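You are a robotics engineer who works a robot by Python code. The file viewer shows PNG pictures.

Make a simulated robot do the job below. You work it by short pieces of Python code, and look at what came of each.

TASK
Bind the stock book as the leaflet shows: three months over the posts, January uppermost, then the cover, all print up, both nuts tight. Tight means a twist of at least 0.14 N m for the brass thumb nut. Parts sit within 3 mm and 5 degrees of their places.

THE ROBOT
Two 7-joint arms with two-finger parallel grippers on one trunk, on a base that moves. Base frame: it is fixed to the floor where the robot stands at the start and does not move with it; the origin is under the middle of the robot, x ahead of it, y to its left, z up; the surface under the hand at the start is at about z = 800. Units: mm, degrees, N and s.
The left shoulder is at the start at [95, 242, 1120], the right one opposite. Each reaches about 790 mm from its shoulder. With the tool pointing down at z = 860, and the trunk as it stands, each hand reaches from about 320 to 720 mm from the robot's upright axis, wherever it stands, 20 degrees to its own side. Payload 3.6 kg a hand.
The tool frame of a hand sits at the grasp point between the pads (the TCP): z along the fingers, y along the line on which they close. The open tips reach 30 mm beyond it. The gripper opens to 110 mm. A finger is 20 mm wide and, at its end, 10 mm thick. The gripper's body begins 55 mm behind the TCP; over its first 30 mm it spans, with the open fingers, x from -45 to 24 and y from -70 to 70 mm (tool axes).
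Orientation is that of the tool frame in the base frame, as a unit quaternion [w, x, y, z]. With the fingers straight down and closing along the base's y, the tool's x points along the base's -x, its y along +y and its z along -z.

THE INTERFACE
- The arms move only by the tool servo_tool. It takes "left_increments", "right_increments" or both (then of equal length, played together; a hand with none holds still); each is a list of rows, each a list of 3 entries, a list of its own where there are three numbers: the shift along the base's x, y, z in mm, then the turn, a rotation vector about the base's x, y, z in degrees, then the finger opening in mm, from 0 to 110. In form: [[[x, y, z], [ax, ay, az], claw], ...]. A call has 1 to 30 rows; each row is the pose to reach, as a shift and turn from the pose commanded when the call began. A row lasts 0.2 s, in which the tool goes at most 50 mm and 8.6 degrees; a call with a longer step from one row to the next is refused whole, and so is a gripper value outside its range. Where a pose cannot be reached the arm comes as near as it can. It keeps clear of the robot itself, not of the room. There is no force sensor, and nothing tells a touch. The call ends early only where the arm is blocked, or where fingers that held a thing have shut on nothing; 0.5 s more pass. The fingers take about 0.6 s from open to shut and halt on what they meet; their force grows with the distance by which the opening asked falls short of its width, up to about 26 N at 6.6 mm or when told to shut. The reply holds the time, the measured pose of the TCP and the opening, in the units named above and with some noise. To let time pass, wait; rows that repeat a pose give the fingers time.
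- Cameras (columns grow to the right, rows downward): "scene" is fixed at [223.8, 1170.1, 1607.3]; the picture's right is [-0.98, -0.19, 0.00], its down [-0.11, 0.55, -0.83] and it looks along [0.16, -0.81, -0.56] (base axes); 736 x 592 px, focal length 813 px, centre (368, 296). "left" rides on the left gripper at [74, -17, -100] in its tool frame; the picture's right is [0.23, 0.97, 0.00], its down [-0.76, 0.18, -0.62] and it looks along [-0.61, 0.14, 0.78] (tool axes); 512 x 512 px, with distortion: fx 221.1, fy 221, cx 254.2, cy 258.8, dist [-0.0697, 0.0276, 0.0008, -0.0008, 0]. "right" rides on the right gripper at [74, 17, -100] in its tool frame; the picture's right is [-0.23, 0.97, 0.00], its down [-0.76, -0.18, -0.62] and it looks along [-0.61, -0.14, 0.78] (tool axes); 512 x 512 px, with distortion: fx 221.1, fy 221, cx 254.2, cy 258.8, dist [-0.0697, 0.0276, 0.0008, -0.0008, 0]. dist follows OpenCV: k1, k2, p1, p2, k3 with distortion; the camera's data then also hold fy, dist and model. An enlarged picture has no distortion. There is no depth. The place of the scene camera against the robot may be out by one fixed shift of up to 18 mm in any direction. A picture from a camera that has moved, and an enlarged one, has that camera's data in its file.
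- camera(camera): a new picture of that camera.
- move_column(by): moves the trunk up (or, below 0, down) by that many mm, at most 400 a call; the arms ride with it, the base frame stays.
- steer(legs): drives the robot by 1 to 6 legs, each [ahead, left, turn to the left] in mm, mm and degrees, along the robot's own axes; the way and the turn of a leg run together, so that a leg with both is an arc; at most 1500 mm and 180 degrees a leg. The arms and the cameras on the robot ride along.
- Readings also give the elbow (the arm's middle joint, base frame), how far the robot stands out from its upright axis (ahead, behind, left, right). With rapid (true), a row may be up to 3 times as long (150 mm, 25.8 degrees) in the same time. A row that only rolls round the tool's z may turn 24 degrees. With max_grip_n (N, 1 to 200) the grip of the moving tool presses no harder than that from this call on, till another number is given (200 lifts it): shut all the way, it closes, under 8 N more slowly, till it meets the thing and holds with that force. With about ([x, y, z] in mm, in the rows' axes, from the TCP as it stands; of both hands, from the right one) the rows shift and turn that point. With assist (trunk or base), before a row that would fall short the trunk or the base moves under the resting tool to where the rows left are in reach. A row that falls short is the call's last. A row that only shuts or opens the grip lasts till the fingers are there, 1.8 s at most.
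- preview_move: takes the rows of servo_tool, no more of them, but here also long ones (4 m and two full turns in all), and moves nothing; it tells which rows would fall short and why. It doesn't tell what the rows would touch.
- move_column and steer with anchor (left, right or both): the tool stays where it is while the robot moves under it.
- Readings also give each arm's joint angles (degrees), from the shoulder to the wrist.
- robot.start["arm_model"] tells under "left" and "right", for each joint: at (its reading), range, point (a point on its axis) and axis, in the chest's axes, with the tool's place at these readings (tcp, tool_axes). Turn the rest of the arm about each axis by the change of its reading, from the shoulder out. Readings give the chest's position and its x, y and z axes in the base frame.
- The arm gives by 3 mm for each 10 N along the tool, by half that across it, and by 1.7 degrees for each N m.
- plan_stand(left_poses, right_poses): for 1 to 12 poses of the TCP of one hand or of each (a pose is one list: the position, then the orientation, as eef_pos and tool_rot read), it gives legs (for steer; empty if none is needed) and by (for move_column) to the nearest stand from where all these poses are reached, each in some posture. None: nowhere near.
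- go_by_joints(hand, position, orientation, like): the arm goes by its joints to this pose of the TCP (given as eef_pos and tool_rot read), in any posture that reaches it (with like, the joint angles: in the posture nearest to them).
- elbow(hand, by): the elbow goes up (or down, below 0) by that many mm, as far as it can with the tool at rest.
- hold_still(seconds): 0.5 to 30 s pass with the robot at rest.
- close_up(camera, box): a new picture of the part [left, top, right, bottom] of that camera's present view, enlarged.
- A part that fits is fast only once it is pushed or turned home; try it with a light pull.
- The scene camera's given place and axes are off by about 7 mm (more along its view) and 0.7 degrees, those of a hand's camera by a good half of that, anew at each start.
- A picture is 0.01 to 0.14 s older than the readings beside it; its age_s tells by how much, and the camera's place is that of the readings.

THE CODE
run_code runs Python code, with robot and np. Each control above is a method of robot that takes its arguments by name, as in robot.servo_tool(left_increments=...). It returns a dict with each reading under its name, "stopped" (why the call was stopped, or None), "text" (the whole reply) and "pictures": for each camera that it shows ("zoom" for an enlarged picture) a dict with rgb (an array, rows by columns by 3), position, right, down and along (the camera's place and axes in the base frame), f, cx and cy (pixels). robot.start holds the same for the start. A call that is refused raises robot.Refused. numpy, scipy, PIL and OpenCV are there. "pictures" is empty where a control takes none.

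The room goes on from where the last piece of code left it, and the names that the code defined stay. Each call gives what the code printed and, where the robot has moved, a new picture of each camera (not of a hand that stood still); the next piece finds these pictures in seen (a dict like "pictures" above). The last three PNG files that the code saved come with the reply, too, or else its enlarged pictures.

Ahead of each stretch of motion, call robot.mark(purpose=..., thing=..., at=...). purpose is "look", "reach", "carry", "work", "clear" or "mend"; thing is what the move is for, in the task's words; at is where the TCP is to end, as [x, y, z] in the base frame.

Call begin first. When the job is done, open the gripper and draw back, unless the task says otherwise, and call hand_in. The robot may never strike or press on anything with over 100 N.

Request:
begin()

```text
The code runs in /workdir/runs/start0.
t: 0.0
left_eef_pos: [350.4, 450.2, 1104.9]
left_tool_rot: [-0.001, -0.001, 1.0, 0.0]
left_gripper_width: 110.0
left_joint angles: [33.3, 116.9, -6.0, 115.0, 158.3, -115.3, 57.9]
left_elbow: [71.5, 519.4, 1261.5]
right_eef_pos: [348.5, 9.8, 1132.3]
right_tool_rot: [-0.001, 0.0, 1.0, 0.0]
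right_gripper_width: 110.0
right_joint angles: [145.9, 12.1, -95.3, 105.5, 163.8, -101.1, 120.2]
right_elbow: [320.9, -278.5, 1331.5]
trunk travel left (down, up): [-237.0, 526.0]
robot x, y, heading: [-1.2, 0.0, 0.1]
stands out: [409.0, 279.0, 595.0, 332.0]
chest position: [74.9, 0.4, 1124.2]
chest axes: [[0.9777, 0.0, -0.2098], [0.0, 1.0, -0.0002], [0.2098, 0.0002, 0.9777]]
at 0 s; pictures: scene, right, left
```

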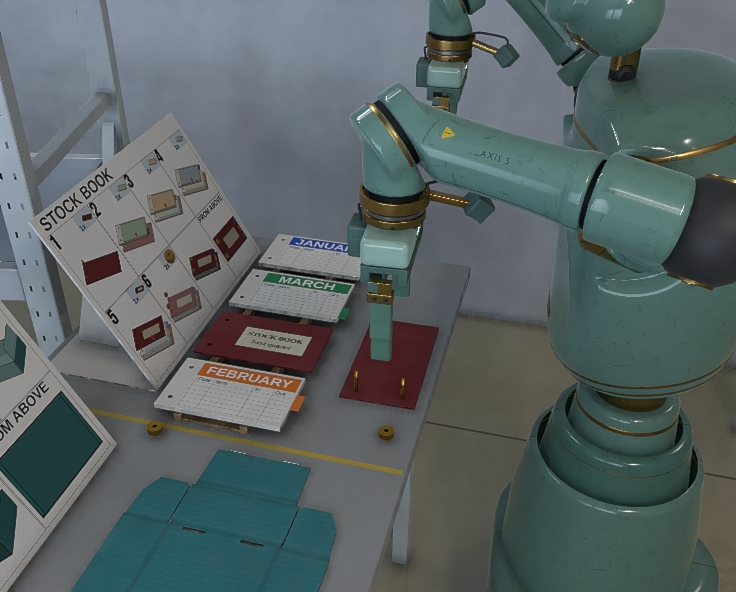

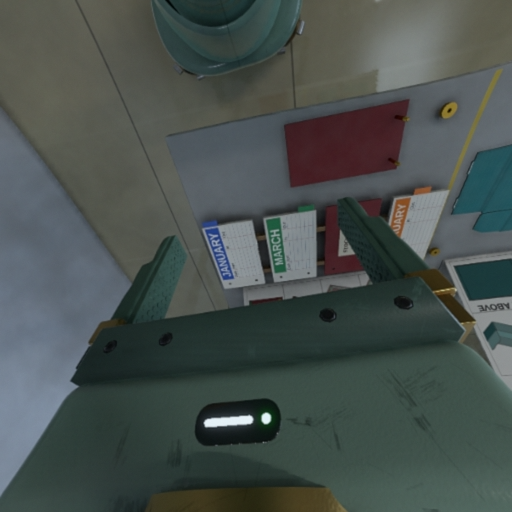

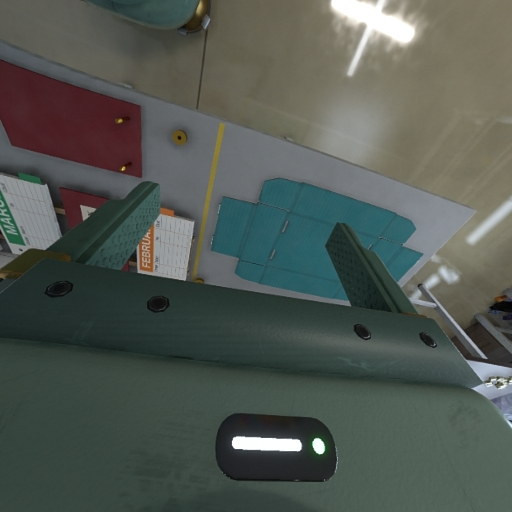

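```python
from PIL import Image
import cv2, json
print(robot.start.keys())
print(robot.start['text'])
print(robot.start['arm_model'])
P0=robot.start['pictures']
for k,v in P0.items():
    print(k,{a:(b if a!='rgb' else b.shape) for a,b in v.items()})
def zoom(cam,box,name=None):
    r=robot.close_up(camera=cam,box=box)
    p=r['pictures']['zoom']
    if name: Image.fromarray(p['rgb']).save(name)
    return p
z1=zoom('scene',[20,100,270,400],'z1.png')
print({a:(b if a!='rgb' else b.shape) for a,b in z1.items()})
z2=zoom('scene',[130,220,370,450],'z2.png')
z3=zoom('scene',[320,310,460,450],'z3.png')
```

```text
dict_keys(['stopped', 'text', 't', 'left_eef_pos', 'left_tool_rot', 'left_gripper_width', 'left_joint angles', 'left_elbow', 'right_eef_pos', 'right_tool_rot', 'right_gripper_width', 'right_joint angles', 'right_elbow', 'trunk travel left (down, up)', 'robot x, y, heading', 'stands out', 'chest position', 'chest axes', 'pictures', 'arm_model'])
t: 0.0
left_eef_pos: [350.4, 450.2, 1104.9]
left_tool_rot: [-0.001, -0.001, 1.0, 0.0]
left_gripper_width: 110.0
left_joint angles: [33.3, 116.9, -6.0, 115.0, 158.3, -115.3, 57.9]
left_elbow: [71.5, 519.4, 1261.5]
right_eef_pos: [348.5, 9.8, 1132.3]
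right_tool_rot: [-0.001, 0.0, 1.0, 0.0]
right_gripper_width: 110.0
right_joint angles: [145.9, 12.1, -95.3, 105.5, 163.8, -101.1, 120.2]
right_elbow: [320.9, -278.5, 1331.5]
trunk travel left (down, up): [-237.0, 526.0]
robot x, y, heading: [-1.2, 0.0, 0.1]
stands out: [409.0, 279.0, 595.0, 332.0]
chest position: [74.9, 0.4, 1124.2]
chest axes: [[0.9777, 0.0, -0.2098], [0.0, 1.0, -0.0002], [0.2098, 0.0002, 0.9777]]
{'left': {'at': [33.32, 116.95, -5.98, 114.99, 158.27, -115.29, 57.87], 'range': [[-66.0, 170.0], [-23.0, 147.0], [-147.0, 147.0], [2.0, 144.0], [-164.0, 164.0], [-164.0, 164.0], [-172.0, 172.0]], 'point': [[19.4, 173.5, 0.2], [19.4, 241.5, 0.2], [-3.9, 324.9, 35.7], [-32.6, 521.0, 132.1], [55.1, 514.3, 172.3], [232.2, 449.0, 224.3], [243.7, 449.0, 170.5]], 'axis': [[0.0, -1.0, -0.0002], [0.8354, -0.0001, 0.5497], [0.2491, -0.8914, -0.3787], [0.4003, 0.4509, -0.7978], [-0.9046, 0.3338, -0.2653], [-0.8215, -0.4611, 0.3355], [-0.2093, -0.0004, 0.9779]], 'slides': [False, False, False, False, False, False, False], 'tcp': [272.0, 449.0, 38.5], 'tool_axes': [[-0.9779, -0.0004, -0.2093], [-0.0005, 1.0, 0.0003], [0.2093, 0.0004, -0.9779]]}, 'right': {'at': [145.91, 12.14, -95.29, 105.54, 163.83, -101.09, 120.23], 'range': [[-66.0, 170.0], [-23.0, 147.0], [-147.0, 147.0], [2.0, 144.0], [-164.0, 164.0], [-164.0, 164.0], [-172.0, 172.0]], 'point': [[19.4, -173.9, 0.1], [19.4, -241.9, 0.1], [70.7, -261.6, 75.9], [195.9, -279.2, 256.4], [216.5, -185.9, 270.9], [224.3, 8.9, 251.4], [235.9, 8.9, 197.7]], 'axis': [[0.0, -1.0, -0.0002], [0.8284, 0.0001, -0.5601], [0.5476, -0.2104, 0.8099], [-0.814, 0.09, 0.5738], [0.0398, 0.9943, -0.0994], [0.8367, 0.4365, -0.3309], [0.2111, 0.0004, -0.9775]], 'slides': [False, False, False, False, False, False, False], 'tcp': [264.4, 8.9, 65.7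], 'tool_axes': [[-0.9775, -0.0003, -0.2111], [-0.0004, 1.0, 0.0003], [0.2111, 0.0004, -0.9775]]}}
scene {'position': array([ 223.8, 1170.1, 1607.3]), 'right': array([-0.9808, -0.1949,  0.    ]), 'down': array([-0.1092,  0.5496, -0.8283]), 'along': array([ 0.1614, -0.8124, -0.5603]), 'f': 813.3, 'cx': 368.0, 'cy': 296.0, 'age_s': 0.106, 'rgb': (592, 736, 3)}
right {'position': array([ 275.1,   27.1, 1232.2]), 'right': array([ 2.267e-01,  9.739e-01, -3.000e-04]), 'down': array([ 0.7619, -0.177 ,  0.6231]), 'along': array([ 0.6068, -0.1415, -0.7822]), 'f': 221.1, 'cx': 254.2, 'cy': 258.8, 'fy': 221.0, 'dist': array([-0.0697,  0.0276,  0.0008, -0.0008,  0.    ]), 'model': 'radial', 'age_s': 0.12, 'rgb': (512, 512, 3)}
left {'position': array([ 276.3,  432.2, 1205.8]), 'right': array([-2.259e-01,  9.742e-01,  6.000e-04]), 'down': array([0.7628, 0.1765, 0.6221]), 'along': array([ 0.6059,  0.141 , -0.7829]), 'f': 221.1, 'cx': 254.2, 'cy': 258.8, 'fy': 221.0, 'dist': array([-0.0697,  0.0276,  0.0008, -0.0008,  0.    ]), 'model': 'radial', 'age_s': 0.107, 'rgb': (512, 512, 3)}
{'position': array([ 223.8, 1170.1, 1607.3]), 'right': array([-0.9808, -0.1949,  0.    ]), 'down': array([-0.1092,  0.5496, -0.8283]), 'along': array([ 0.1614, -0.8124, -0.5603]), 'f': 1604.8, 'cx': 726.2, 'cy': 386.8, 'age_s': 0.106, 'rgb': (592, 736, 3)}
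at 0 s; pictures: z1.png, z2.png, z3.png
```

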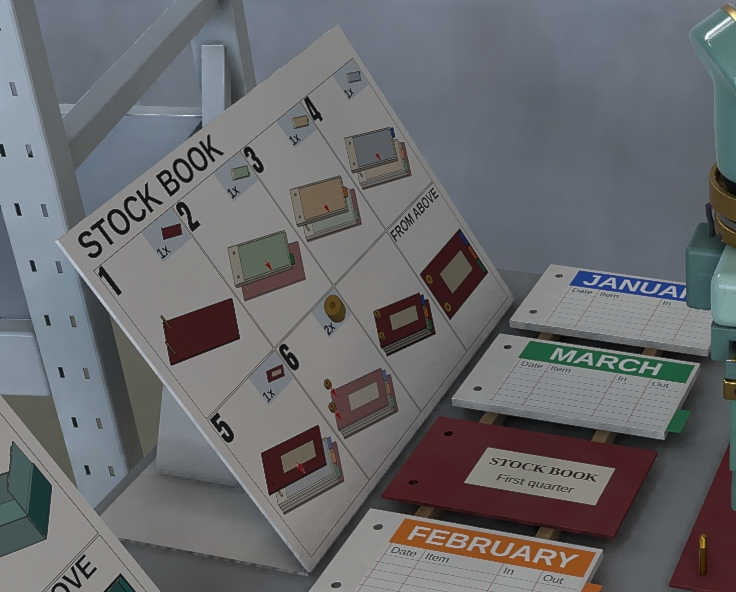

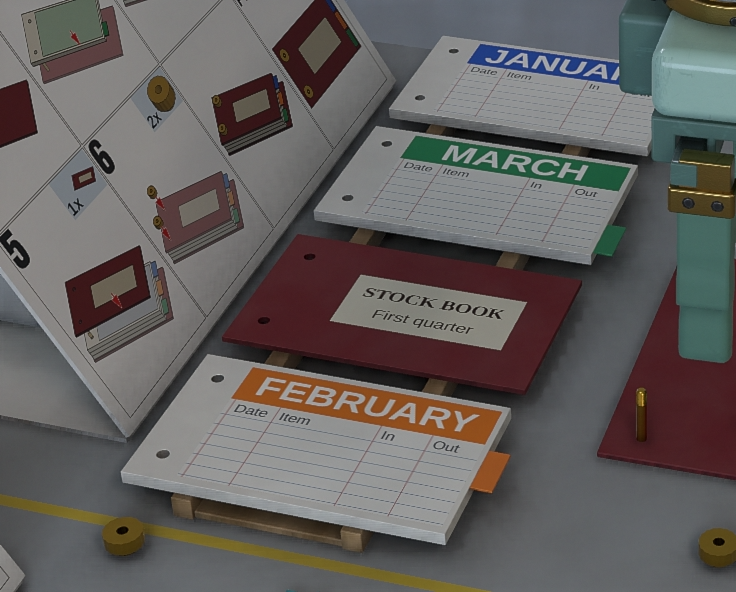

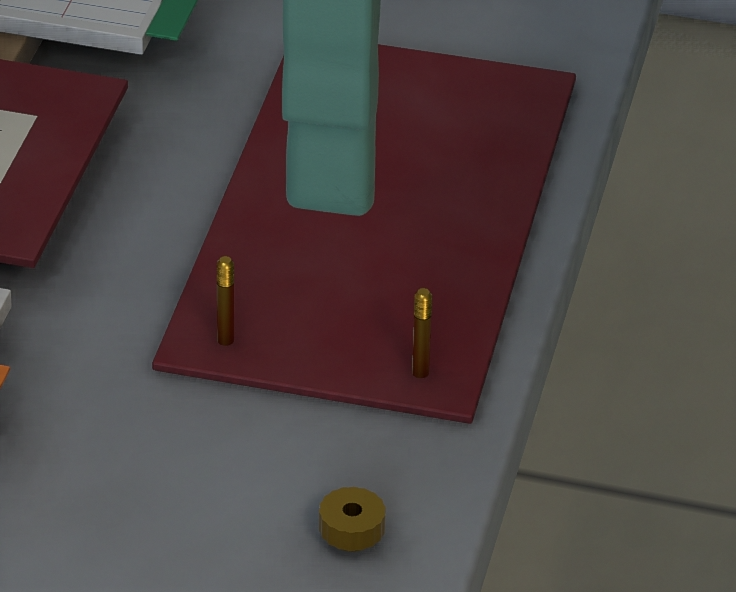

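```python
z1=zoom('scene',[150,200,260,330],'z1.png')
z2=zoom('scene',[100,130,220,260],'z2.png')
z3=zoom('right',[190,170,330,310],'z3.png')
```

```text
at 0 s; pictures: z1.png, z2.png, z3.png
```

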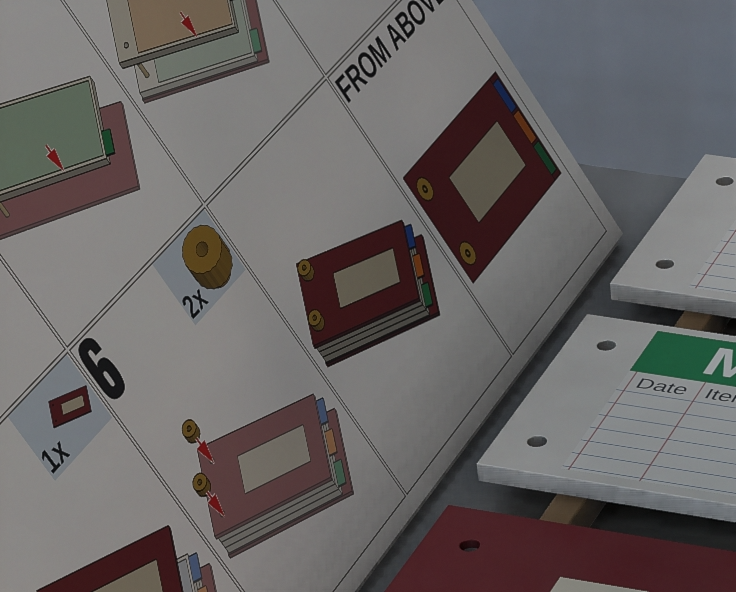

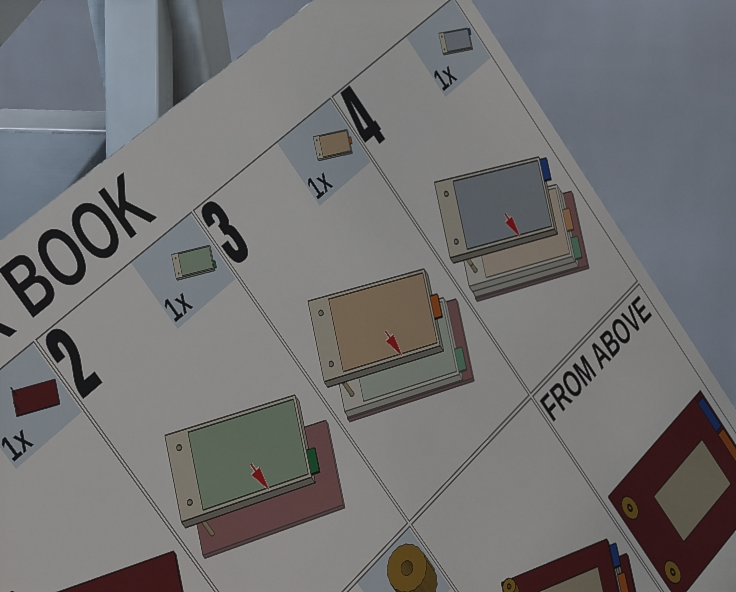

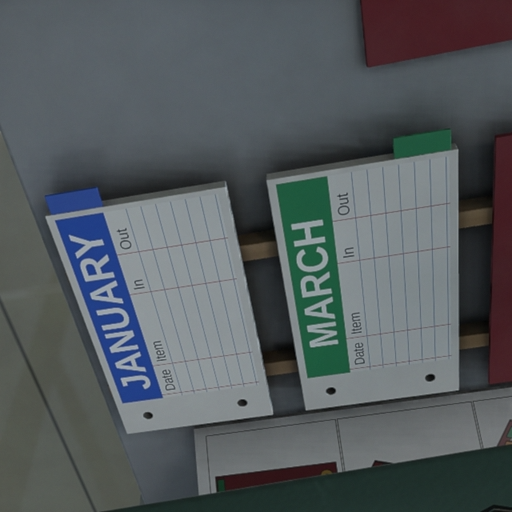

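```python
z4=zoom('right',[320,80,470,230],'z1.png')
z5=zoom('left',[80,85,230,235],'z2.png')
z6=zoom('left',[110,190,220,300],'z3.png')
```

```text
at 0 s; pictures: z1.png, z2.png, z3.png
```

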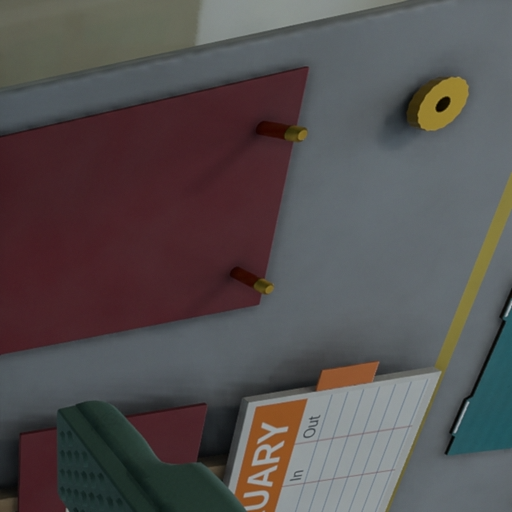

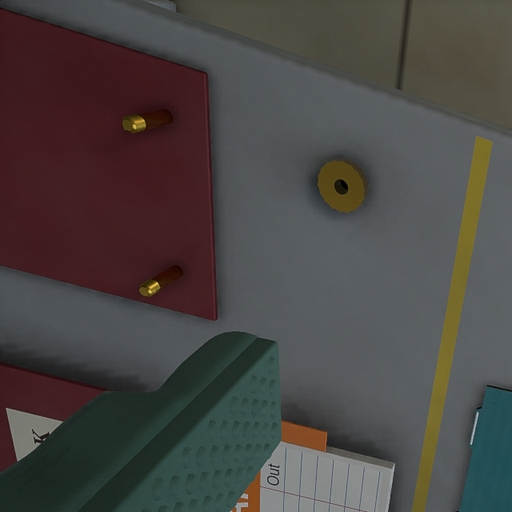

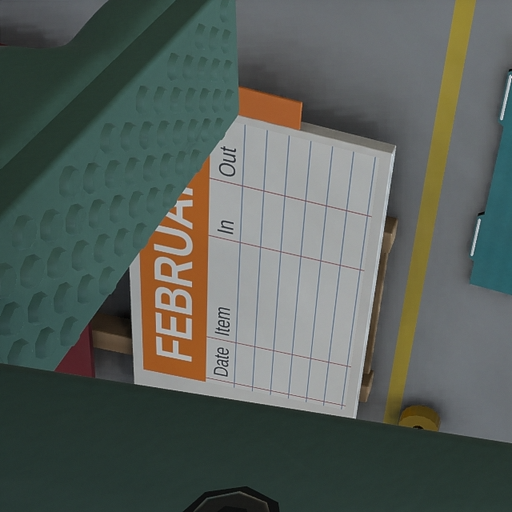

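```python
from scipy.spatial.transform import Rotation as Rot
from scipy.optimize import least_squares
np.set_printoptions(precision=2,suppress=True,linewidth=160)
def ray(p,u,v):
    if 'dist' in p and p['dist'] is not None:
        K=np.array([[p['f'],0,p['cx']],[0,p.get('fy',p['f']),p['cy']],[0,0,1]])
        x,y=cv2.undistortPoints(np.array([[[u,v]]],float),K,np.array(p['dist'],float))[0,0]
    else:
        x=(u-p['cx'])/p['f'];y=(v-p['cy'])/p.get('fy',p['f'])
    d=x*np.array(p['right'])+y*np.array(p['down'])+np.array(p['along'])
    return np.array(p['position'],float),d/np.linalg.norm(d)
def onz(p,u,v,z):
    o,d=ray(p,u,v);return o+d*(z-o[2])/d[2]
def proj(p,X):
    X=np.atleast_2d(np.array(X,float))-p['position']
    c=np.stack([X@p['right'],X@p['down'],X@p['along']],1)
    x=c[:,0]/c[:,2];y=c[:,1]/c[:,2]
    if 'dist' in p and p['dist'] is not None:
        k1,k2,p1,p2,k3=p['dist'];r2=x*x+y*y;s=1+k1*r2+k2*r2*r2+k3*r2**3
        x,y=x*s+2*p1*x*y+p2*(r2+2*x*x),y*s+p1*(r2+2*y*y)+2*p2*x*y
    return np.stack([p['cx']+p['f']*x,p['cy']+p.get('fy',p['f'])*y],1)
def tri(*obs):
    A=np.zeros((3,3));b=np.zeros(3);rs=[]
    for p,u,v in obs:
        o,d=ray(p,u,v);M=np.eye(3)-np.outer(d,d);A+=M;b+=M@o;rs.append((o,M))
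    X=np.linalg.solve(A,b)
    return X,[round(float(np.linalg.norm(M@(X-o))),1) for o,M in rs]
def meta(p): return {a:b for a,b in p.items() if a!='rgb'}
zR1=z3; zR2=z4; zL1=z5; zL2=z6
zS1=zoom('scene',[130,220,370,450]); zS2=zoom('scene',[320,310,460,450])
for z in (zR1,zR2,zL1,zL2): print(meta(z))
print('post near top',tri((zR2,302,134),(zL1,128,125),(zS2,423,291)))
print('post far top',tri((zR2,268,289),(zL1,145,291),(zS2,225,259)))
print('corner near',tri((zR2,308,68),(zL1,206,73),(zS2,472,417)))
print('corner far',tri((zR2,259,304),(zL1,215,319),(zS2,153,365)))
print('nut',tri((zR2,443,104),(zL1,341,187),(zS2,352,509)))
print('feb corner',tri((zR2,441,371),(zL2,395,153),(zS1,446,533)))
print('mar hole1',tri((zR1,331,391),(zS1,387,143)))
print('mar hole2',tri((zR1,430,378),(zS1,347,198)))
print('jan hole1',tri((zR1,148,415),(zS1,454,51)))
print('jan hole2',tri((zR1,242,403),(zS1,420,97)))
print('mar c',tri((zR1,458,150),(zS1,591,254)),tri((zR1,267,180),(zS1,638,166)),tri((zR1,305,410),(zS1,377,127)),tri((zR1,459,390),(zS1,315,211)))
print('hand only')
print('post near top',tri((zR2,302,134),(zL1,128,125)))
print('post far top',tri((zR2,268,289),(zL1,145,291)))
print('corner near',tri((zR2,308,68),(zL1,206,73)))
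print('corner far',tri((zR2,259,304),(zL1,215,319)))
print('nut',tri((zR2,443,104),(zL1,341,187)))
print('feb corner',tri((zR2,441,371),(zL2,395,153)))
```

```text
{'position': array([ 275.1,   27.1, 1232.2]), 'right': array([ 0.23,  0.97, -0.  ]), 'down': array([ 0.76, -0.18,  0.62]), 'along': array([ 0.61, -0.14, -0.78]), 'f': 794.2, 'cx': 234.2, 'cy': 325.7, 'age_s': 0.12}
{'position': array([ 275.1,   27.1, 1232.2]), 'right': array([ 0.23,  0.97, -0.  ]), 'down': array([ 0.76, -0.18,  0.62]), 'along': array([ 0.61, -0.14, -0.78]), 'f': 706.5, 'cx': -212.1, 'cy': 602.4, 'age_s': 0.12}
{'position': array([ 276.3,  432.2, 1205.8]), 'right': array([-0.23,  0.97,  0.  ]), 'down': array([0.76, 0.18, 0.62]), 'along': array([ 0.61,  0.14, -0.78]), 'f': 715.6, 'cx': 589.5, 'cy': 589.3, 'age_s': 0.107}
{'position': array([ 276.3,  432.2, 1205.8]), 'right': array([-0.23,  0.97,  0.  ]), 'down': array([0.76, 0.18, 0.62]), 'along': array([ 0.61,  0.14, -0.78]), 'f': 991.1, 'cx': 665.5, 'cy': 320.3, 'age_s': 0.107}
post near top (array([357.17, 250.37, 837.84]), [6.0, 4.5, 5.8])
post far top (array([427.54, 247.29, 838.49]), [4.7, 4.2, 5.4])
corner near (array([336.46, 269.23, 799.39]), [7.0, 4.9, 6.1])
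corner far (array([450.16, 264.37, 800.77]), [4.9, 5.1, 5.8])
nut (array([367.09, 331.97, 807.52]), [5.4, 4.1, 5.1])
feb corner (array([510.29, 367.32, 818.62]), [2.4, 2.6, 3.4])
mar hole1 (array([658.59,   7.08, 825.39]), [3.3, 3.3])
mar hole2 (array([664.57,  75.37, 823.34]), [2.7, 2.7])
jan hole1 (array([ 648.43, -122.47,  827.71]), [4.5, 4.5])
jan hole2 (array([654.04, -55.43, 826.48]), [3.9, 3.9])
mar c (array([493.03, 103.94, 822.29]), [5.1, 5.1]) (array([485.69,  -3.31, 822.87]), [6.2, 6.2]) (array([672.91, -13.68, 824.48]), [3.8, 3.8]) (array([680.41,  94.26, 823.48]), [2.8, 2.8])
hand only
post near top (array([357.98, 248.65, 844.56]), [3.5, 3.5])
post far top (array([427.17, 245.61, 844.88]), [2.4, 2.4])
corner near (array([337.74, 267.34, 807.07]), [4.2, 4.2])
corner far (array([448.81, 262.21, 809.28]), [2.5, 2.5])
nut (array([367.59, 329.6 , 814.52]), [3.0, 3.0])
feb corner (array([509.34, 365.49, 823.07]), [0.7, 0.7])
at 0 s; pictures: 011_zoom.png, 012_zoom.png
```

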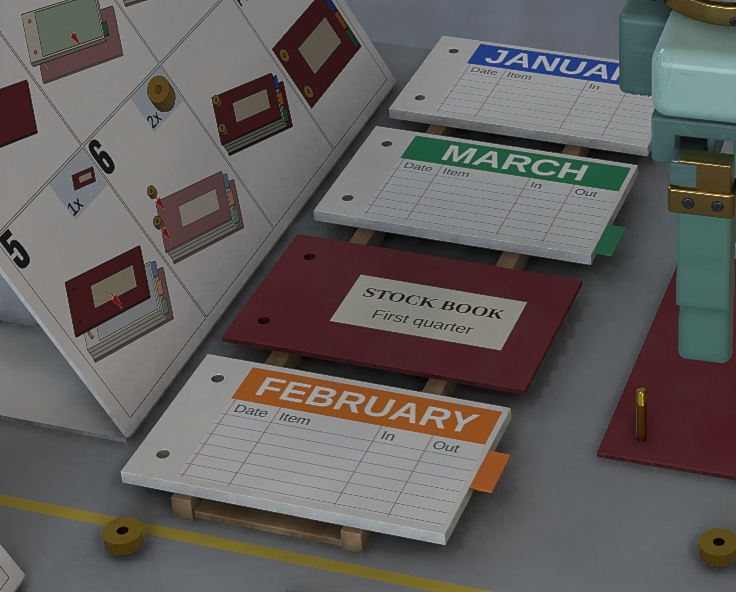

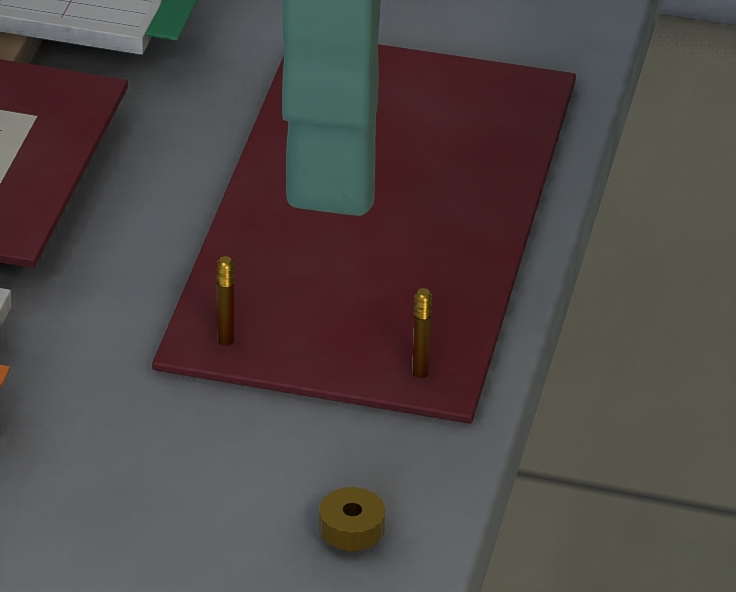

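```python
sA=zoom('scene',[145,350,268,449],'z1.png')
sB=zoom('scene',[225,345,348,444],'z2.png')
sC=zoom('scene',[222,240,362,350],'z3.png')
```

```text
at 0 s; pictures: z1.png, z2.png, z3.png
```

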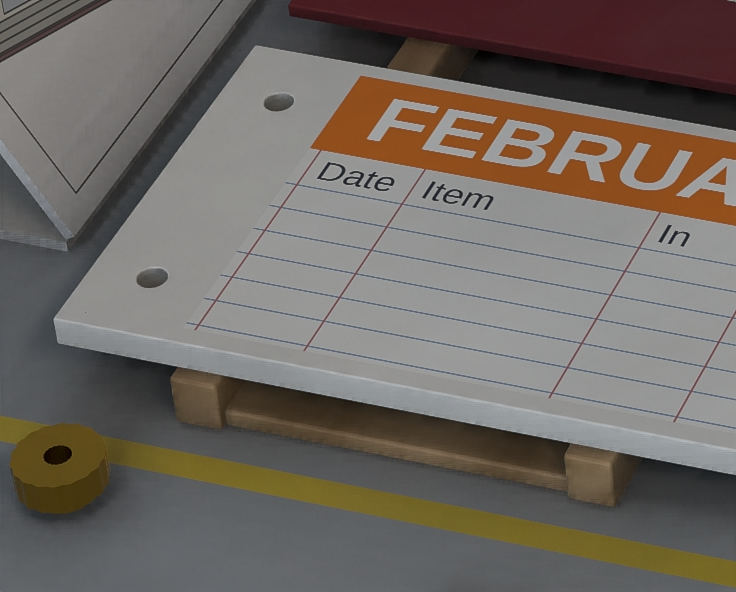

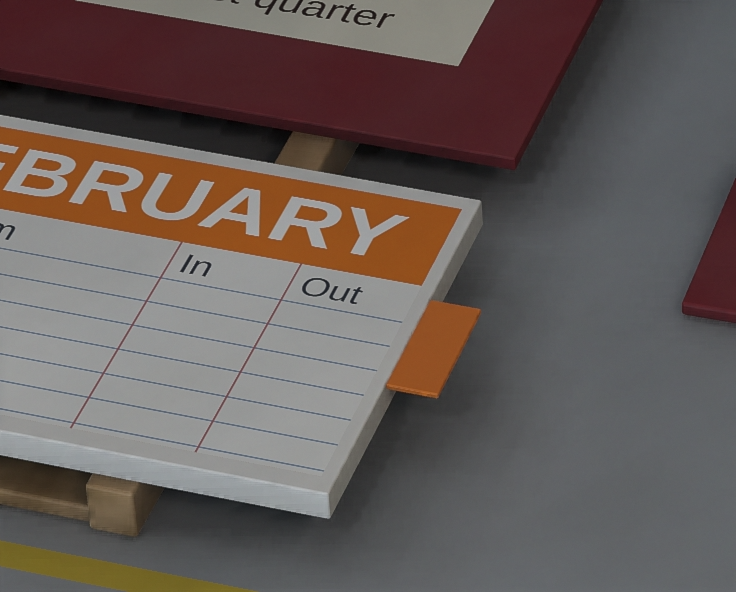

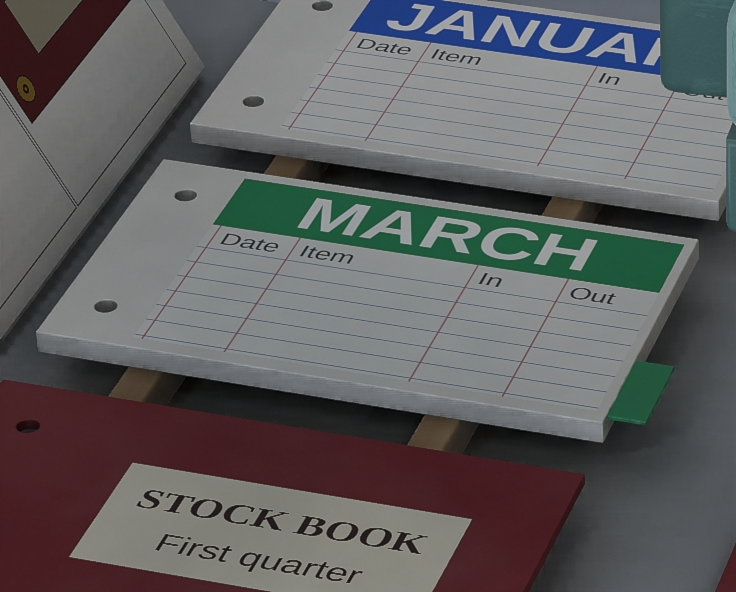

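```python
for z in (815,824):
    f=[onz(sA,255,45,z),onz(sA,54,319,z),onz(sB,328,493,z),onz(sB,481,200,z)]
    h=[onz(sA,279,102,z),onz(sA,152,277,z)]
    print(z,np.array(f),np.array(h))
    print([np.linalg.norm(f[i]-f[(i+1)%4]) for i in range(4)],np.linalg.norm(h[0]-h[1]))
    m=[onz(sC,164,159,z),onz(sC,36,333,z),onz(sC,602,423,z),onz(sC,699,239,z)]
    h=[onz(sC,185,195.5,z),onz(sC,105.5,306,z)]
    print(np.array(m),np.array(h))
    print([np.linalg.norm(m[i]-m[(i+1)%4]) for i in range(4)],np.linalg.norm(h[0]-h[1]))
    c=[onz(zS1,298,235,z-5),onz(zS1,222,338,z-5),onz(zS1,526,389,z-5),onz(zS1,582,281,z-5)]
    print(np.array(c),[np.linalg.norm(c[i]-c[(i+1)%4]) for i in range(4)])
    print('jan',onz(sC,190,124,z),onz(sC,718,202,z))
def height(p,top,bot,ztop):
    X=onz(p,*top,ztop)
    r=least_squares(lambda h: proj(p,X-[0,0,h[0]])[0]-np.array(bot),[5.])
    return r.x[0],r.fun
print('thick',height(sA,(54,319),(57,343),820),height(sB,(328,493),(329,518),820))
print('rail',height(sA,(612,462),(613,507),812),height(sA,(171,376),(177,421),812))
print('post',height(zS2,(423,291),(421,372),835))
print('nut',height(zS2,(352,531),(352,551),808), np.linalg.norm(onz(zS2,319,509,808)-onz(zS2,385,509,808)),np.linalg.norm(onz(zS2,342.5,509,808)-onz(zS2,362,509,808)))
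print('hole d',np.linalg.norm(onz(sA,136,277,820)-onz(sA,168,277,820)))
print('post d',np.linalg.norm(onz(zS2,414,340,815)-onz(zS2,431,340,815)))
print('rails',onz(sA,171,376,812),onz(sA,215,383,812),onz(sA,566,454,812),onz(sA,612,462,812))
print('nut2',onz(sA,58,455,808))
print('board',[onz(zS2,u,v,799) for u,v in [(472,417),(153,365),(576,73)]])
print('table edge',[onz(zS2,u,v,796) for u,v in [(470,590),(655,5)]])
print('leaflet',onz(sA,72,240,799),onz(sC,203,65,799))
for z in (824,):
    m=[onz(zR1,305,410,z),onz(zR1,459,390,z),onz(zR1,458,150,z),onz(zR1,267,180,z)]
    print(np.array(m),[np.linalg.norm(m[i]-m[(i+1)%4]) for i in range(4)])
```

```text
815 [[695.26 244.73 815.  ]
 [703.09 355.39 815.  ]
 [509.27 368.37 815.  ]
 [501.53 258.01 815.  ]] [[680.36 265.79 815.  ]
 [685.75 336.22 815.  ]]
[np.float64(110.93812247014424), np.float64(194.2459217042248), np.float64(110.63487197678333), np.float64(194.18282206780563)] 70.63372735731144
[[675.15 -24.42 815.  ]
 [683.14  86.11 815.  ]
 [490.11  99.17 815.  ]
 [482.06 -11.04 815.  ]] [[660.8   -3.29 815.  ]
 [665.89  66.64 815.  ]]
[np.float64(110.82535378334339), np.float64(193.47050141776455), np.float64(110.50231514168439), np.float64(193.54806951290198)] 70.1155614785011
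[[686.83 107.86 810.  ]
 [695.32 222.18 810.  ]
 [498.71 233.55 810.  ]
 [490.83 121.12 810.  ]] [np.float64(114.64142939756579), np.float64(196.93882655291588), np.float64(112.70122050961501), np.float64(196.44516693532694)]
jan [673.33 -48.39 815.  ] [480.49 -34.92 815.  ]
824 [[689.9  255.24 824.  ]
 [697.64 364.65 824.  ]
 [506.03 377.48 824.  ]
 [498.37 268.37 824.  ]] [[675.17 276.07 824.  ]
 [680.5  345.69 824.  ]]
[np.float64(109.67793932962765), np.float64(192.03941748191264), np.float64(109.37813355978082), np.float64(191.97703461531262)] 69.83137528585404
[[670.02 -10.86 824.  ]
 [677.93  98.43 824.  ]
 [487.09 111.34 824.  ]
 [479.13   2.38 824.  ]] [[655.83  10.03 824.  ]
 [660.87  79.17 824.  ]]
[np.float64(109.56645161995802), np.float64(191.2728054531554), np.float64(109.24708248199067), np.float64(191.34949242642463)] 69.31909542611368
[[681.6  119.85 819.  ]
 [690.   232.88 819.  ]
 [495.61 244.12 819.  ]
 [487.82 132.97 819.  ]] [np.float64(113.34734578464956), np.float64(194.71576191102915), np.float64(111.42903816346387), np.float64(194.22767477125078)]
jan [668.22 -34.55 824.  ] [477.57 -21.23 824.  ]
thick (np.float64(7.616566055734653), array([ 1.81, -0.35])) (np.float64(7.912214560603667), array([ 1.22, -0.1 ]))
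rail (np.float64(14.329181283701708), array([ 4.19, -0.47])) (np.float64(14.469927085992158), array([ 2.17, -0.39]))
post (np.float64(37.24189409006206), array([-0.42, -0.01]))
nut (np.float64(9.09030096200845), array([-0.23, -0.  ])) 22.00357784876503 6.501057091680572
hole d 7.81981267813979
post d 5.966314727000199
rails [668.9  366.05 812.  ] [657.57 366.32 812.  ] [566.88 373.41 812.  ] [555.37 373.9  812.  ]
nut2 [686.7  393.22 808.  ]
board [array([331.68, 275.03, 799.  ]), array([446.75, 270.03, 799.  ]), array([321.2 ,  66.69, 799.  ])]
table edge [array([320.22, 355.37, 796.  ]), array([295.64,   9.47, 796.  ])]
leaflet [720.5  310.01 799.  ] [ 690.28 -113.46  799.  ]
[[678.62 -14.78 824.  ]
 [683.75  93.94 824.  ]
 [497.86 103.45 824.  ]
 [492.01  -4.23 824.  ]] [np.float64(108.8413350970225), np.float64(186.13764646021417), np.float64(107.83493980434079), np.float64(186.91322784183504)]
at 0 s; pictures: none, as the robot has not moved
```

```python
g1=zoom('scene',[320,170,470,370],'z1.png')
g2=zoom('right',[70,220,200,390],'z2.png')
g3=zoom('right',[325,185,485,345],'z3.png')
```

```text
at 0 s; pictures: z1.png, z2.png, z3.png
```

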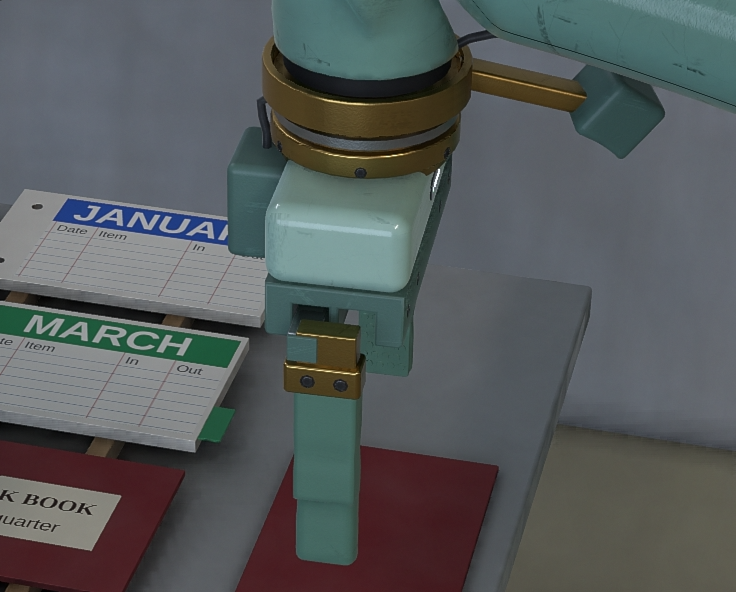

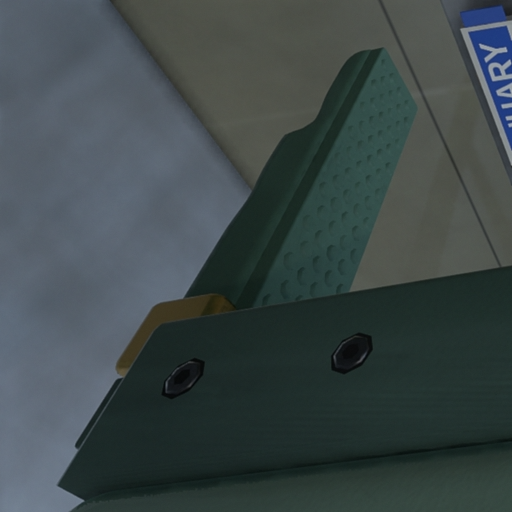

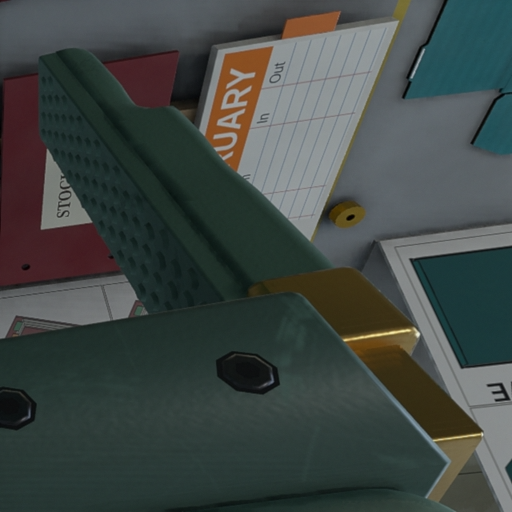

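```python
def Rq(q): return Rot.from_quat([q[1],q[2],q[3],q[0]]).as_matrix()
def qR(R):
    q=Rot.from_matrix(R).as_quat(); return [float(q[3]),float(q[0]),float(q[1]),float(q[2])]
S=robot.start
def totool(p,u,v,hand,st,axis,val):
    o,d=ray(p,u,v);R=Rq(st[hand+'_tool_rot']);t=np.array(st[hand+'_eef_pos'])
    o=R.T@(o-t);d=R.T@d
    return o+d*(val-o[axis])/d[axis]
print('finger -y');
for uv in [(383,48),(362,51),(345,65),(316,120),(286,135),(250,195),(186,296),(253,305)]: print(uv,totool(g2,*uv,'right',S,0,10))
print(totool(g2,417,106,'right',S,0,-10))
print('finger +y')
for uv in [(39,57),(70,48),(95,56),(135,105),(177,109),(225,165),(330,268),(222,297)]: print(uv,totool(g3,*uv,'right',S,0,10))
print(totool(g3,40,133,'right',S,0,-10))
print('brass',[totool(g3,*uv,'right',S,0,12) for uv in [(355,268),(418,333),(483,435)]])
print('rail',[totool(g3,*uv,'right',S,0,21) for uv in [(298,293),(449,460)]],[totool(g2,*uv,'right',S,0,21) for uv in [(162,323),(58,485)]])
r=robot.camera(camera='right'); print(r['text']); 
for i in range(4):
    r=robot.camera(camera='right'); p=r['pictures']['right']; print(p['position'],np.round(p['along'],4).tolist(),r.get('right_eef_pos'),r.get('right_tool_rot'))
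print(r.keys())
```

```text
finger -y
(383, 48) [ 10.   -50.05  21.37]
(362, 51) [ 10.   -55.37  22.01]
(345, 65) [ 10.   -57.85  17.23]
(316, 120) [ 10.   -57.13  -2.23]
(286, 135) [ 10.   -62.25  -5.41]
(250, 195) [ 10.   -62.04 -21.56]
(186, 296) [ 10.   -62.41 -42.29]
(253, 305) [ 10.   -49.53 -45.89]
[-10.   -51.93  25.94]
finger +y
(39, 57) [10.   53.59 24.2 ]
(70, 48) [10.   59.82 25.23]
(95, 56) [10.   62.68 19.9 ]
(135, 105) [10.   62.21  0.27]
(177, 109) [10.   67.27 -3.33]
(225, 165) [ 10.    66.53 -19.82]
(330, 268) [ 10.    67.1  -42.12]
(222, 297) [ 10.    54.51 -43.96]
[-10.    55.    27.97]
brass [array([ 12.  ,  67.75, -44.5 ]), array([ 12.  ,  67.51, -54.23]), array([ 12.  ,  64.92, -65.65])]
rail [array([ 21.  ,  54.29, -54.54]), array([ 21.  ,  54.59, -72.22])] [array([ 21.  , -49.72, -55.84]), array([ 21.  , -50.01, -73.69])]
taken
[ 275.1   27.1 1232.2] [0.6068, -0.1415, -0.7822] None None
[ 275.1   27.1 1232.2] [0.6068, -0.1415, -0.7822] None None
[ 275.1   27.1 1232.2] [0.6068, -0.1415, -0.7822] None None
[ 275.1   27.1 1232.2] [0.6068, -0.1415, -0.7822] None None
dict_keys(['stopped', 'text', 'taken', 'pictures'])
at 0 s; pictures: none, as the robot has not moved
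```

```python
AM=S['arm_model']
def fk(hand,q,pts=False):
    m=AM[hand];T=np.eye(4);out=[]
    for i in range(7):
        a=np.array(m['axis'][i]);a/=np.linalg.norm(a);p=np.array(m['point'][i])
        out.append(T[:3,:3]@p+T[:3,3])
        R=Rot.from_rotvec(a*np.radians(q[i]-m['at'][i])).as_matrix()
        M=np.eye(4);M[:3,:3]=R;M[:3,3]=p-R@p;T=T@M
    t=T[:3,:3]@np.array(m['tcp'])+T[:3,3];R=T[:3,:3]@np.array(m['tool_axes']).T
    return (t,R,np.array(out)) if pts else (t,R)
def chest(st): return np.array(st['chest position']),np.array(st['chest axes']).T
def ik(hand,t,R,q0,ch,w=0.02,qref=None):
    c,C=ch;tc=C.T@(np.array(t)-c);Rc=C.T@R;rg=np.array(AM[hand]['range'])
    q0=np.clip(q0,rg[:,0]+2.01,rg[:,1]-2.01)
    qref=q0 if qref is None else qref
    def f(q):
        a,B=fk(hand,q)
        return np.r_[a-tc,np.degrees(Rot.from_matrix(B@Rc.T).as_rotvec())*3,w*(q-qref)]
    r=least_squares(f,q0,bounds=(rg[:,0]+2,rg[:,1]-2),max_nfev=60)
    return r.x,np.linalg.norm(r.fun[:6]),(fk(hand,r.x,True)[2]@C.T+c)
def Rpinch(yaw,tilt,camleft=True,roll=0):
    z=np.array([np.cos(np.radians(yaw))*np.cos(np.radians(tilt)),np.sin(np.radians(yaw))*np.cos(np.radians(tilt)),-np.sin(np.radians(tilt))])
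    x=np.array([-np.sin(np.radians(yaw)),np.cos(np.radians(yaw)),0])*(1 if camleft else -1)
    return np.stack([x,np.cross(z,x),z],1)@Rot.from_euler('z',roll,degrees=True).as_matrix()
def Rdown(yaw): return Rot.from_euler('z',yaw,degrees=True).as_matrix()@np.diag([-1.,1,-1])
for cl in (True,False):
    poses=[[440,y,880]+qR(Rpinch(-4,10,cl)) for y in (-78,55,185,320)]+[[500,y,866]+qR(Rpinch(-4,10,cl)) for y in (-78,320)]+[[380,62,865]+qR(Rpinch(87,10,cl)),[380,20,900]+qR(Rpinch(87,15,cl))]
    print(cl,robot.plan_stand(right_poses=poses)['text'])
    print(cl,robot.plan_stand(right_poses=poses,left_poses=[[367,331,832]+qR(Rdown(0)),[682,398,832]+qR(Rdown(0)),[357,248,870]+qR(Rdown(0))])['text'])
    R0=Rq(S['right_tool_rot']);t0=np.array(S['right_eef_pos'])
    rv=np.degrees(Rot.from_matrix(Rpinch(-4,10,cl)@R0.T).as_rotvec())
    print(robot.preview_move(right_increments=[[(np.array([450,55,880])-t0).tolist(),rv.tolist(),110]])['text'])
```

```text
True legs: [[0.0, 225.0, 0.0]]
by: 0.0
True legs: [[-75.0, 375.0, 0.0], [0.0, 0.0, -30.0]]
by: -200.0
right hand would fall short: row 1 (row 1: joint 7 at its end (1 is at the shoulder); short by 168.0 mm and 72.0 degrees; another posture of the arm reaches the last pose; with assist the robot looks for a place from which the rows are in reach)
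False legs: [[0.0, 225.0, 0.0]]
by: 0.0
False legs: [[-75.0, 375.0, 0.0], [0.0, 0.0, -30.0]]
by: -200.0
every row is in reach
at 0 s; pictures: scene
```

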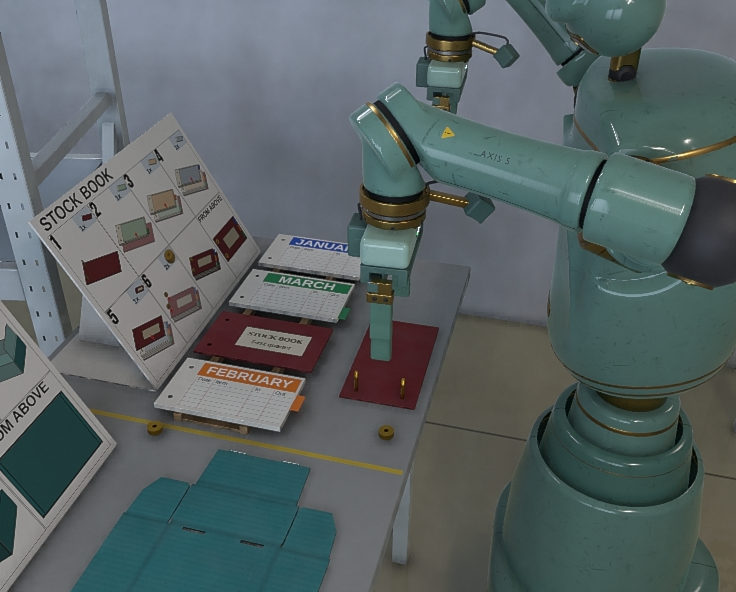

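```python
from scipy.spatial.transform import Slerp
def path_ik(hand,q,t0,R0,t1,R1,ch,n=12):
    sl=Slerp([0,1],Rot.from_matrix([R0,R1]));worst=0
    for s in np.linspace(0,1,n+1)[1:]:
        q,e,pts=ik(hand,t0+(np.array(t1)-t0)*s,sl(s).as_matrix(),q,ch);worst=max(worst,e)
    return q,worst,pts
c0,C0=chest(S)
for base in ([0,225,0],[-60,250,-60],[-80,260,-120]):
    ch=(c0+np.array(base),C0)
    q=np.array(S['right_joint angles']);t=np.array(S['right_eef_pos'])+base;R=Rq(S['right_tool_rot'])
    print('base',base)
    for nm,t1,R1 in [('preMar',[440,55,868],Rpinch(-4,10,False)),('Mar',[490,55,868],Rpinch(-4,10,False)),('place',[380,62,865],Rpinch(87,10,False)),('back',[380,20,870],Rpinch(87,10,False)),('preFeb',[450,320,868],Rpinch(-4,10,False)),('Feb',[510,320,868],Rpinch(-4,10,False)),('place',[380,62,865],Rpinch(87,10,False)),('preJan',[430,-78,868],Rpinch(-4,10,False))]:
        q,e,pts=path_ik('right',q,t,R,t1,R1,ch);t=np.array(t1,float);R=R1
        print(nm,np.round(q),round(e,1),'elbow',np.round(pts[3]),'wrist',np.round(pts[5]))
```

```text
base [0, 225, 0]
preMar [  96.   26. -142.  135.   56. -162.  114.] 4.2 elbow [ 379. -135. 1065.] wrist [253.  68. 901.]
Mar [ 103.   23. -145.  128.   44. -138.  102.] 0.0 elbow [ 389. -121. 1103.] wrist [303.  68. 901.]
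place [ 107.   62. -145.  115. -140.  -48.  129.] 0.0 elbow [ 257. -284. 1112.] wrist [ 370. -125.  898.]
back [ 109.   69. -145.  113. -149.  -55.  140.] 0.0 elbow [ 224. -302. 1113.] wrist [ 370. -167.  903.]
preFeb [  44.   -6.  -85.   96.   -8. -121.   30.] 0.0 elbow [259.  46. 861.] wrist [263. 333. 901.]
Feb [  51.   -6.  -83.   88.   -5. -113.   30.] 0.0 elbow [291.  46. 885.] wrist [323. 333. 901.]
place [ 107.   62. -145.  115. -140.  -48.  129.] 0.0 elbow [ 257. -284. 1112.] wrist [ 370. -125.  898.]
preJan [  75.   72. -121.  138.  -16.  -99.   56.] 0.0 elbow [ 192. -306. 1052.] wrist [243. -65. 901.]
base [-60, 250, -60]
preMar [ 115.   31. -145.  136.   39. -129.   91.] 0.0 elbow [ 309. -137. 1098.] wrist [253.  68. 901.]
Mar [ 118.   29. -145.  127.   33. -113.   84.] 0.0 elbow [ 310. -130. 1112.] wrist [303.  68. 901.]
place [ 119.   62. -145.  109. -144.  -56.  149.] 0.0 elbow [ 195. -259. 1085.] wrist [ 370. -125.  898.]
back [ 121.   68. -145.  105. -149.  -63.  157.] 0.0 elbow [ 169. -274. 1081.] wrist [ 370. -167.  903.]
preFeb [  67.   -1.  -90.  101.   23. -133.   44.] 0.1 elbow [290.  45. 883.] wrist [263. 333. 901.]
Feb [  75.   -1.  -92.   91.   24. -119.   42.] 0.0 elbow [311.  44. 919.] wrist [323. 333. 901.]
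place [ 119.   62. -145.  109. -144.  -56.  149.] 0.0 elbow [ 195. -259. 1085.] wrist [ 370. -125.  898.]
preJan [ 103.   76. -132.  137.   -7.  -83.   48.] 0.0 elbow [ 129. -290. 1043.] wrist [243. -65. 901.]
base [-80, 260, -120]
preMar [ 129.   34. -145.  139.   39. -115.   82.] 0.0 elbow [ 264. -144. 1098.] wrist [253.  68. 901.]
Mar [ 129.   32. -145.  129.   34. -102.   76.] 0.0 elbow [ 267. -135. 1104.] wrist [303.  68. 901.]
place [ 130.   64. -145.  109. -147.  -58.  162.] 0.0 elbow [ 160. -254. 1049.] wrist [ 370. -125.  898.]
back [ 131.   69. -145.  105. -151.  -66.  170.] 0.0 elbow [ 136. -267. 1041.] wrist [ 370. -167.  903.]
preFeb [   6.  -21.  -25.  109. -162.    8.   45.] 113.0 elbow [ 12. 142. 712.] wrist [277. 228. 788.]
Feb [  20.  -21.  -19.   98. -162.   11.   49.] 113.1 elbow [ 79. 139. 719.] wrist [345. 225. 797.]
place [ 29.  42.  -5. 109. -88.  91.   4.] 92.3 elbow [ 111. -187.  784.] wrist [ 370. -125.  898.]
preJan [  12.    1.   26.  136. -162.   66.   50.] 28.6 elbow [ 38.   0. 688.] wrist [238. -95. 876.]
at 0 s; pictures: none, as the robot has not moved
```

```python
def stand_ch(x,y,h,dz=0):
    Rz=Rot.from_euler('z',h,degrees=True).as_matrix()
    return (Rz@c0+np.array([x,y,dz]),Rz@C0)
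for base in ([-130,270,0],[-100,260,0],[-170,240,15],[-200,220,25]):
    ch=stand_ch(*base)
    t=np.array(S['right_eef_pos']);R=Rq(S['right_tool_rot']);q=np.array(S['right_joint angles'])
    ql=np.array(S['left_joint angles'])
    for s in np.linspace(0,1,8):
        q,e,_=ik('right',t,R,q,stand_ch(*(np.array(base)*s)))
        ql,el,_=ik('left',S['left_eef_pos'],R,ql,stand_ch(*(np.array(base)*s)))
    print('base',base,np.round(q),round(e,1),np.round(ql),round(el,1))
    for nm,t1,R1 in [('preMar',[440,55,868],Rpinch(-4,10,False)),('Mar',[490,55,868],Rpinch(-4,10,False)),('place',[380,62,865],Rpinch(87,10,False)),('back',[380,20,870],Rpinch(87,10,False)),('preFeb',[450,320,868],Rpinch(-4,10,False)),('Feb',[510,320,868],Rpinch(-4,10,False)),('place',[380,62,865],Rpinch(87,10,False)),('preJan',[430,-78,868],Rpinch(-4,10,False))]:
        q,e,pts=path_ik('right',q,t,R,t1,R1,ch);t=np.array(t1,float);R=R1
        print(nm,np.round(q),round(e,1),'elbow',np.round(pts[3]),'wrist',np.round(pts[5]))
```

```text
base [-130, 270, 0] [ 143.   48. -108.   99.  161. -123.   91.] 0.0 [ -32.  145.   61.  101.  158. -102.   86.] 0.0
preMar [ 102.   37. -136.  117.   17. -104.   73.] 0.0 elbow [ 225. -143. 1097.] wrist [253.  68. 901.]
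Mar [ 104.   33. -137.  107.   16.  -93.   71.] 0.0 elbow [ 238. -124. 1108.] wrist [303.  68. 901.]
place [ 107.   47. -145.   83. -128.  -74.  149.] 0.0 elbow [ 190. -189. 1115.] wrist [ 370. -125.  898.]
back [ 107.   51. -145.   79. -129.  -81.  154.] 0.0 elbow [ 176. -203. 1114.] wrist [ 370. -167.  903.]
preFeb [  71.    1.  -97.   86.   16. -111.   45.] 0.0 elbow [231.  51. 958.] wrist [263. 333. 901.]
Feb [ 77.  -2. -99.  72.  15. -97.  43.] 0.0 elbow [244.  68. 984.] wrist [323. 333. 901.]
place [ 107.   47. -145.   83. -128.  -74.  149.] 0.0 elbow [ 190. -189. 1115.] wrist [ 370. -125.  898.]
preJan [  94.   66. -126.  116.  -13.  -75.   56.] 0.0 elbow [ 108. -247. 1081.] wrist [243. -65. 901.]
base [-100, 260, 0] [ 151.   49. -115.  106.  162. -117.   90.] 0.0 [-21. 145.  50. 108. 160. -94.  80.] 0.0
preMar [ 106.   30. -145.  122.   26. -116.   86.] 0.0 elbow [ 273. -125. 1116.] wrist [253.  68. 901.]
Mar [ 108.   28. -145.  112.   23. -103.   82.] 0.0 elbow [ 279. -111. 1127.] wrist [303.  68. 901.]
place [ 108.   51. -145.   92. -131.  -67.  144.] 0.0 elbow [ 205. -213. 1118.] wrist [ 370. -125.  898.]
back [ 109.   55. -145.   88. -134.  -74.  150.] 0.0 elbow [ 187. -228. 1118.] wrist [ 370. -167.  903.]
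preFeb [  65.    0.  -92.   89.   11. -115.   41.] 0.0 elbow [242.  46. 931.] wrist [263. 333. 901.]
Feb [  71.   -2.  -94.   77.   12. -102.   40.] 0.0 elbow [260.  57. 960.] wrist [323. 333. 901.]
place [ 108.   51. -145.   92. -131.  -67.  144.] 0.0 elbow [ 205. -213. 1118.] wrist [ 370. -125.  898.]
preJan [  90.   69. -124.  122.  -13.  -79.   55.] 0.0 elbow [ 124. -263. 1075.] wrist [243. -65. 901.]
base [-170, 240, 15] [ 164.   59. -133.  103.  162. -121.   91.] 0.0 [-57. 145.  90.  97. 137. -99.  78.] 72.4
preMar [ 107.   49. -145.  120.   21. -111.   82.] 0.0 elbow [ 253. -129. 1113.] wrist [253.  68. 901.]
Mar [ 108.   46. -145.  111.   19.  -99.   78.] 0.0 elbow [ 261. -114. 1122.] wrist [303.  68. 901.]
place [ 109.   67. -145.   88. -133.  -70.  148.] 0.0 elbow [ 192. -203. 1112.] wrist [ 370. -125.  898.]
back [ 109.   71. -145.   84. -135.  -77.  154.] 0.0 elbow [ 176. -216. 1112.] wrist [ 370. -167.  903.]
preFeb [  72.   15.  -93.   90.   22. -117.   51.] 0.0 elbow [255.  51. 965.] wrist [263. 333. 901.]
Feb [  78.   13.  -97.   77.   20. -103.   48.] 0.0 elbow [267.  64. 991.] wrist [323. 333. 901.]
place [ 109.   67. -145.   88. -133.  -70.  148.] 0.0 elbow [ 192. -203. 1112.] wrist [ 370. -125.  898.]
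preJan [ 101.   81. -137.  119.  -12.  -80.   62.] 0.0 elbow [ 130. -245. 1097.] wrist [243. -65. 901.]
base [-200, 220, 25] [ 168.   72. -130.  106.  162. -135.  105.] 9.4 [-60. 145.  90. 100. 124. -76.  63.] 139.3
preMar [ 106.   62. -145.  121.   18. -109.   79.] 0.0 elbow [ 247. -133. 1109.] wrist [253.  68. 901.]
Mar [ 109.   59. -145.  112.   16.  -98.   76.] 0.0 elbow [ 256. -119. 1117.] wrist [303.  68. 901.]
place [ 110.   79. -145.   88. -137.  -70.  150.] 0.0 elbow [ 185. -202. 1107.] wrist [ 370. -125.  898.]
back [ 111.   83. -145.   83. -139.  -78.  157.] 0.0 elbow [ 168. -214. 1105.] wrist [ 370. -167.  903.]
preFeb [  77.   25.  -97.   92.   30. -121.   59.] 0.0 elbow [272.  58. 990.] wrist [263. 333. 901.]
Feb [  82.   23. -101.   80.   27. -105.   54.] 0.0 elbow [ 280.   69. 1013.] wrist [323. 333. 901.]
place [ 110.   79. -145.   88. -137.  -70.  150.] 0.0 elbow [ 185. -202. 1107.] wrist [ 370. -125.  898.]
preJan [ 109.   93. -145.  119.  -15.  -77.   61.] 0.0 elbow [ 123. -241. 1097.] wrist [243. -65. 901.]
at 0 s; pictures: none, as the robot has not moved
```

```python
pre_f=zoom('scene',[320,280,443,379])
robot.mark(purpose='reach',thing='March block',at=[348.5,9.8,1132.3])
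st=robot.steer(legs=[[-100,260,0]],anchor='both')
print(st['text'])
post_f=zoom('scene',[320,280,443,379])
Image.fromarray(np.hstack([pre_f['rgb'],post_f['rgb']])).save('z1.png')
```

```text
t: 6.0
left_eef_pos: [352.0, 448.5, 1104.6]
left_tool_rot: [-0.001, -0.002, 1.0, 0.0]
left_gripper_width: 110.0
left_joint angles: [-19.0, 146.6, 46.6, 108.4, 161.0, -91.0, 77.5]
left_elbow: [151.5, 653.8, 1344.8]
right_eef_pos: [351.6, 8.4, 1132.4]
right_tool_rot: [0.0, -0.001, 1.0, 0.0]
right_gripper_width: 110.0
right_joint angles: [143.4, 50.7, -105.0, 106.2, 162.8, -124.2, 97.9]
right_elbow: [167.9, -207.6, 1260.3]
trunk travel left (down, up): [-238.0, 525.0]
robot x, y, heading: [-97.0, 261.2, 0.1]
stands out: [505.0, 315.0, 471.0, 537.0]
chest position: [-20.5, 258.8, 1123.9]
chest axes: [[0.9778, 0.0023, -0.2096], [-0.0023, 1.0, 0.0003], [0.2096, 0.0001, 0.9778]]
at 6 s; pictures: scene, right, z1.png
```

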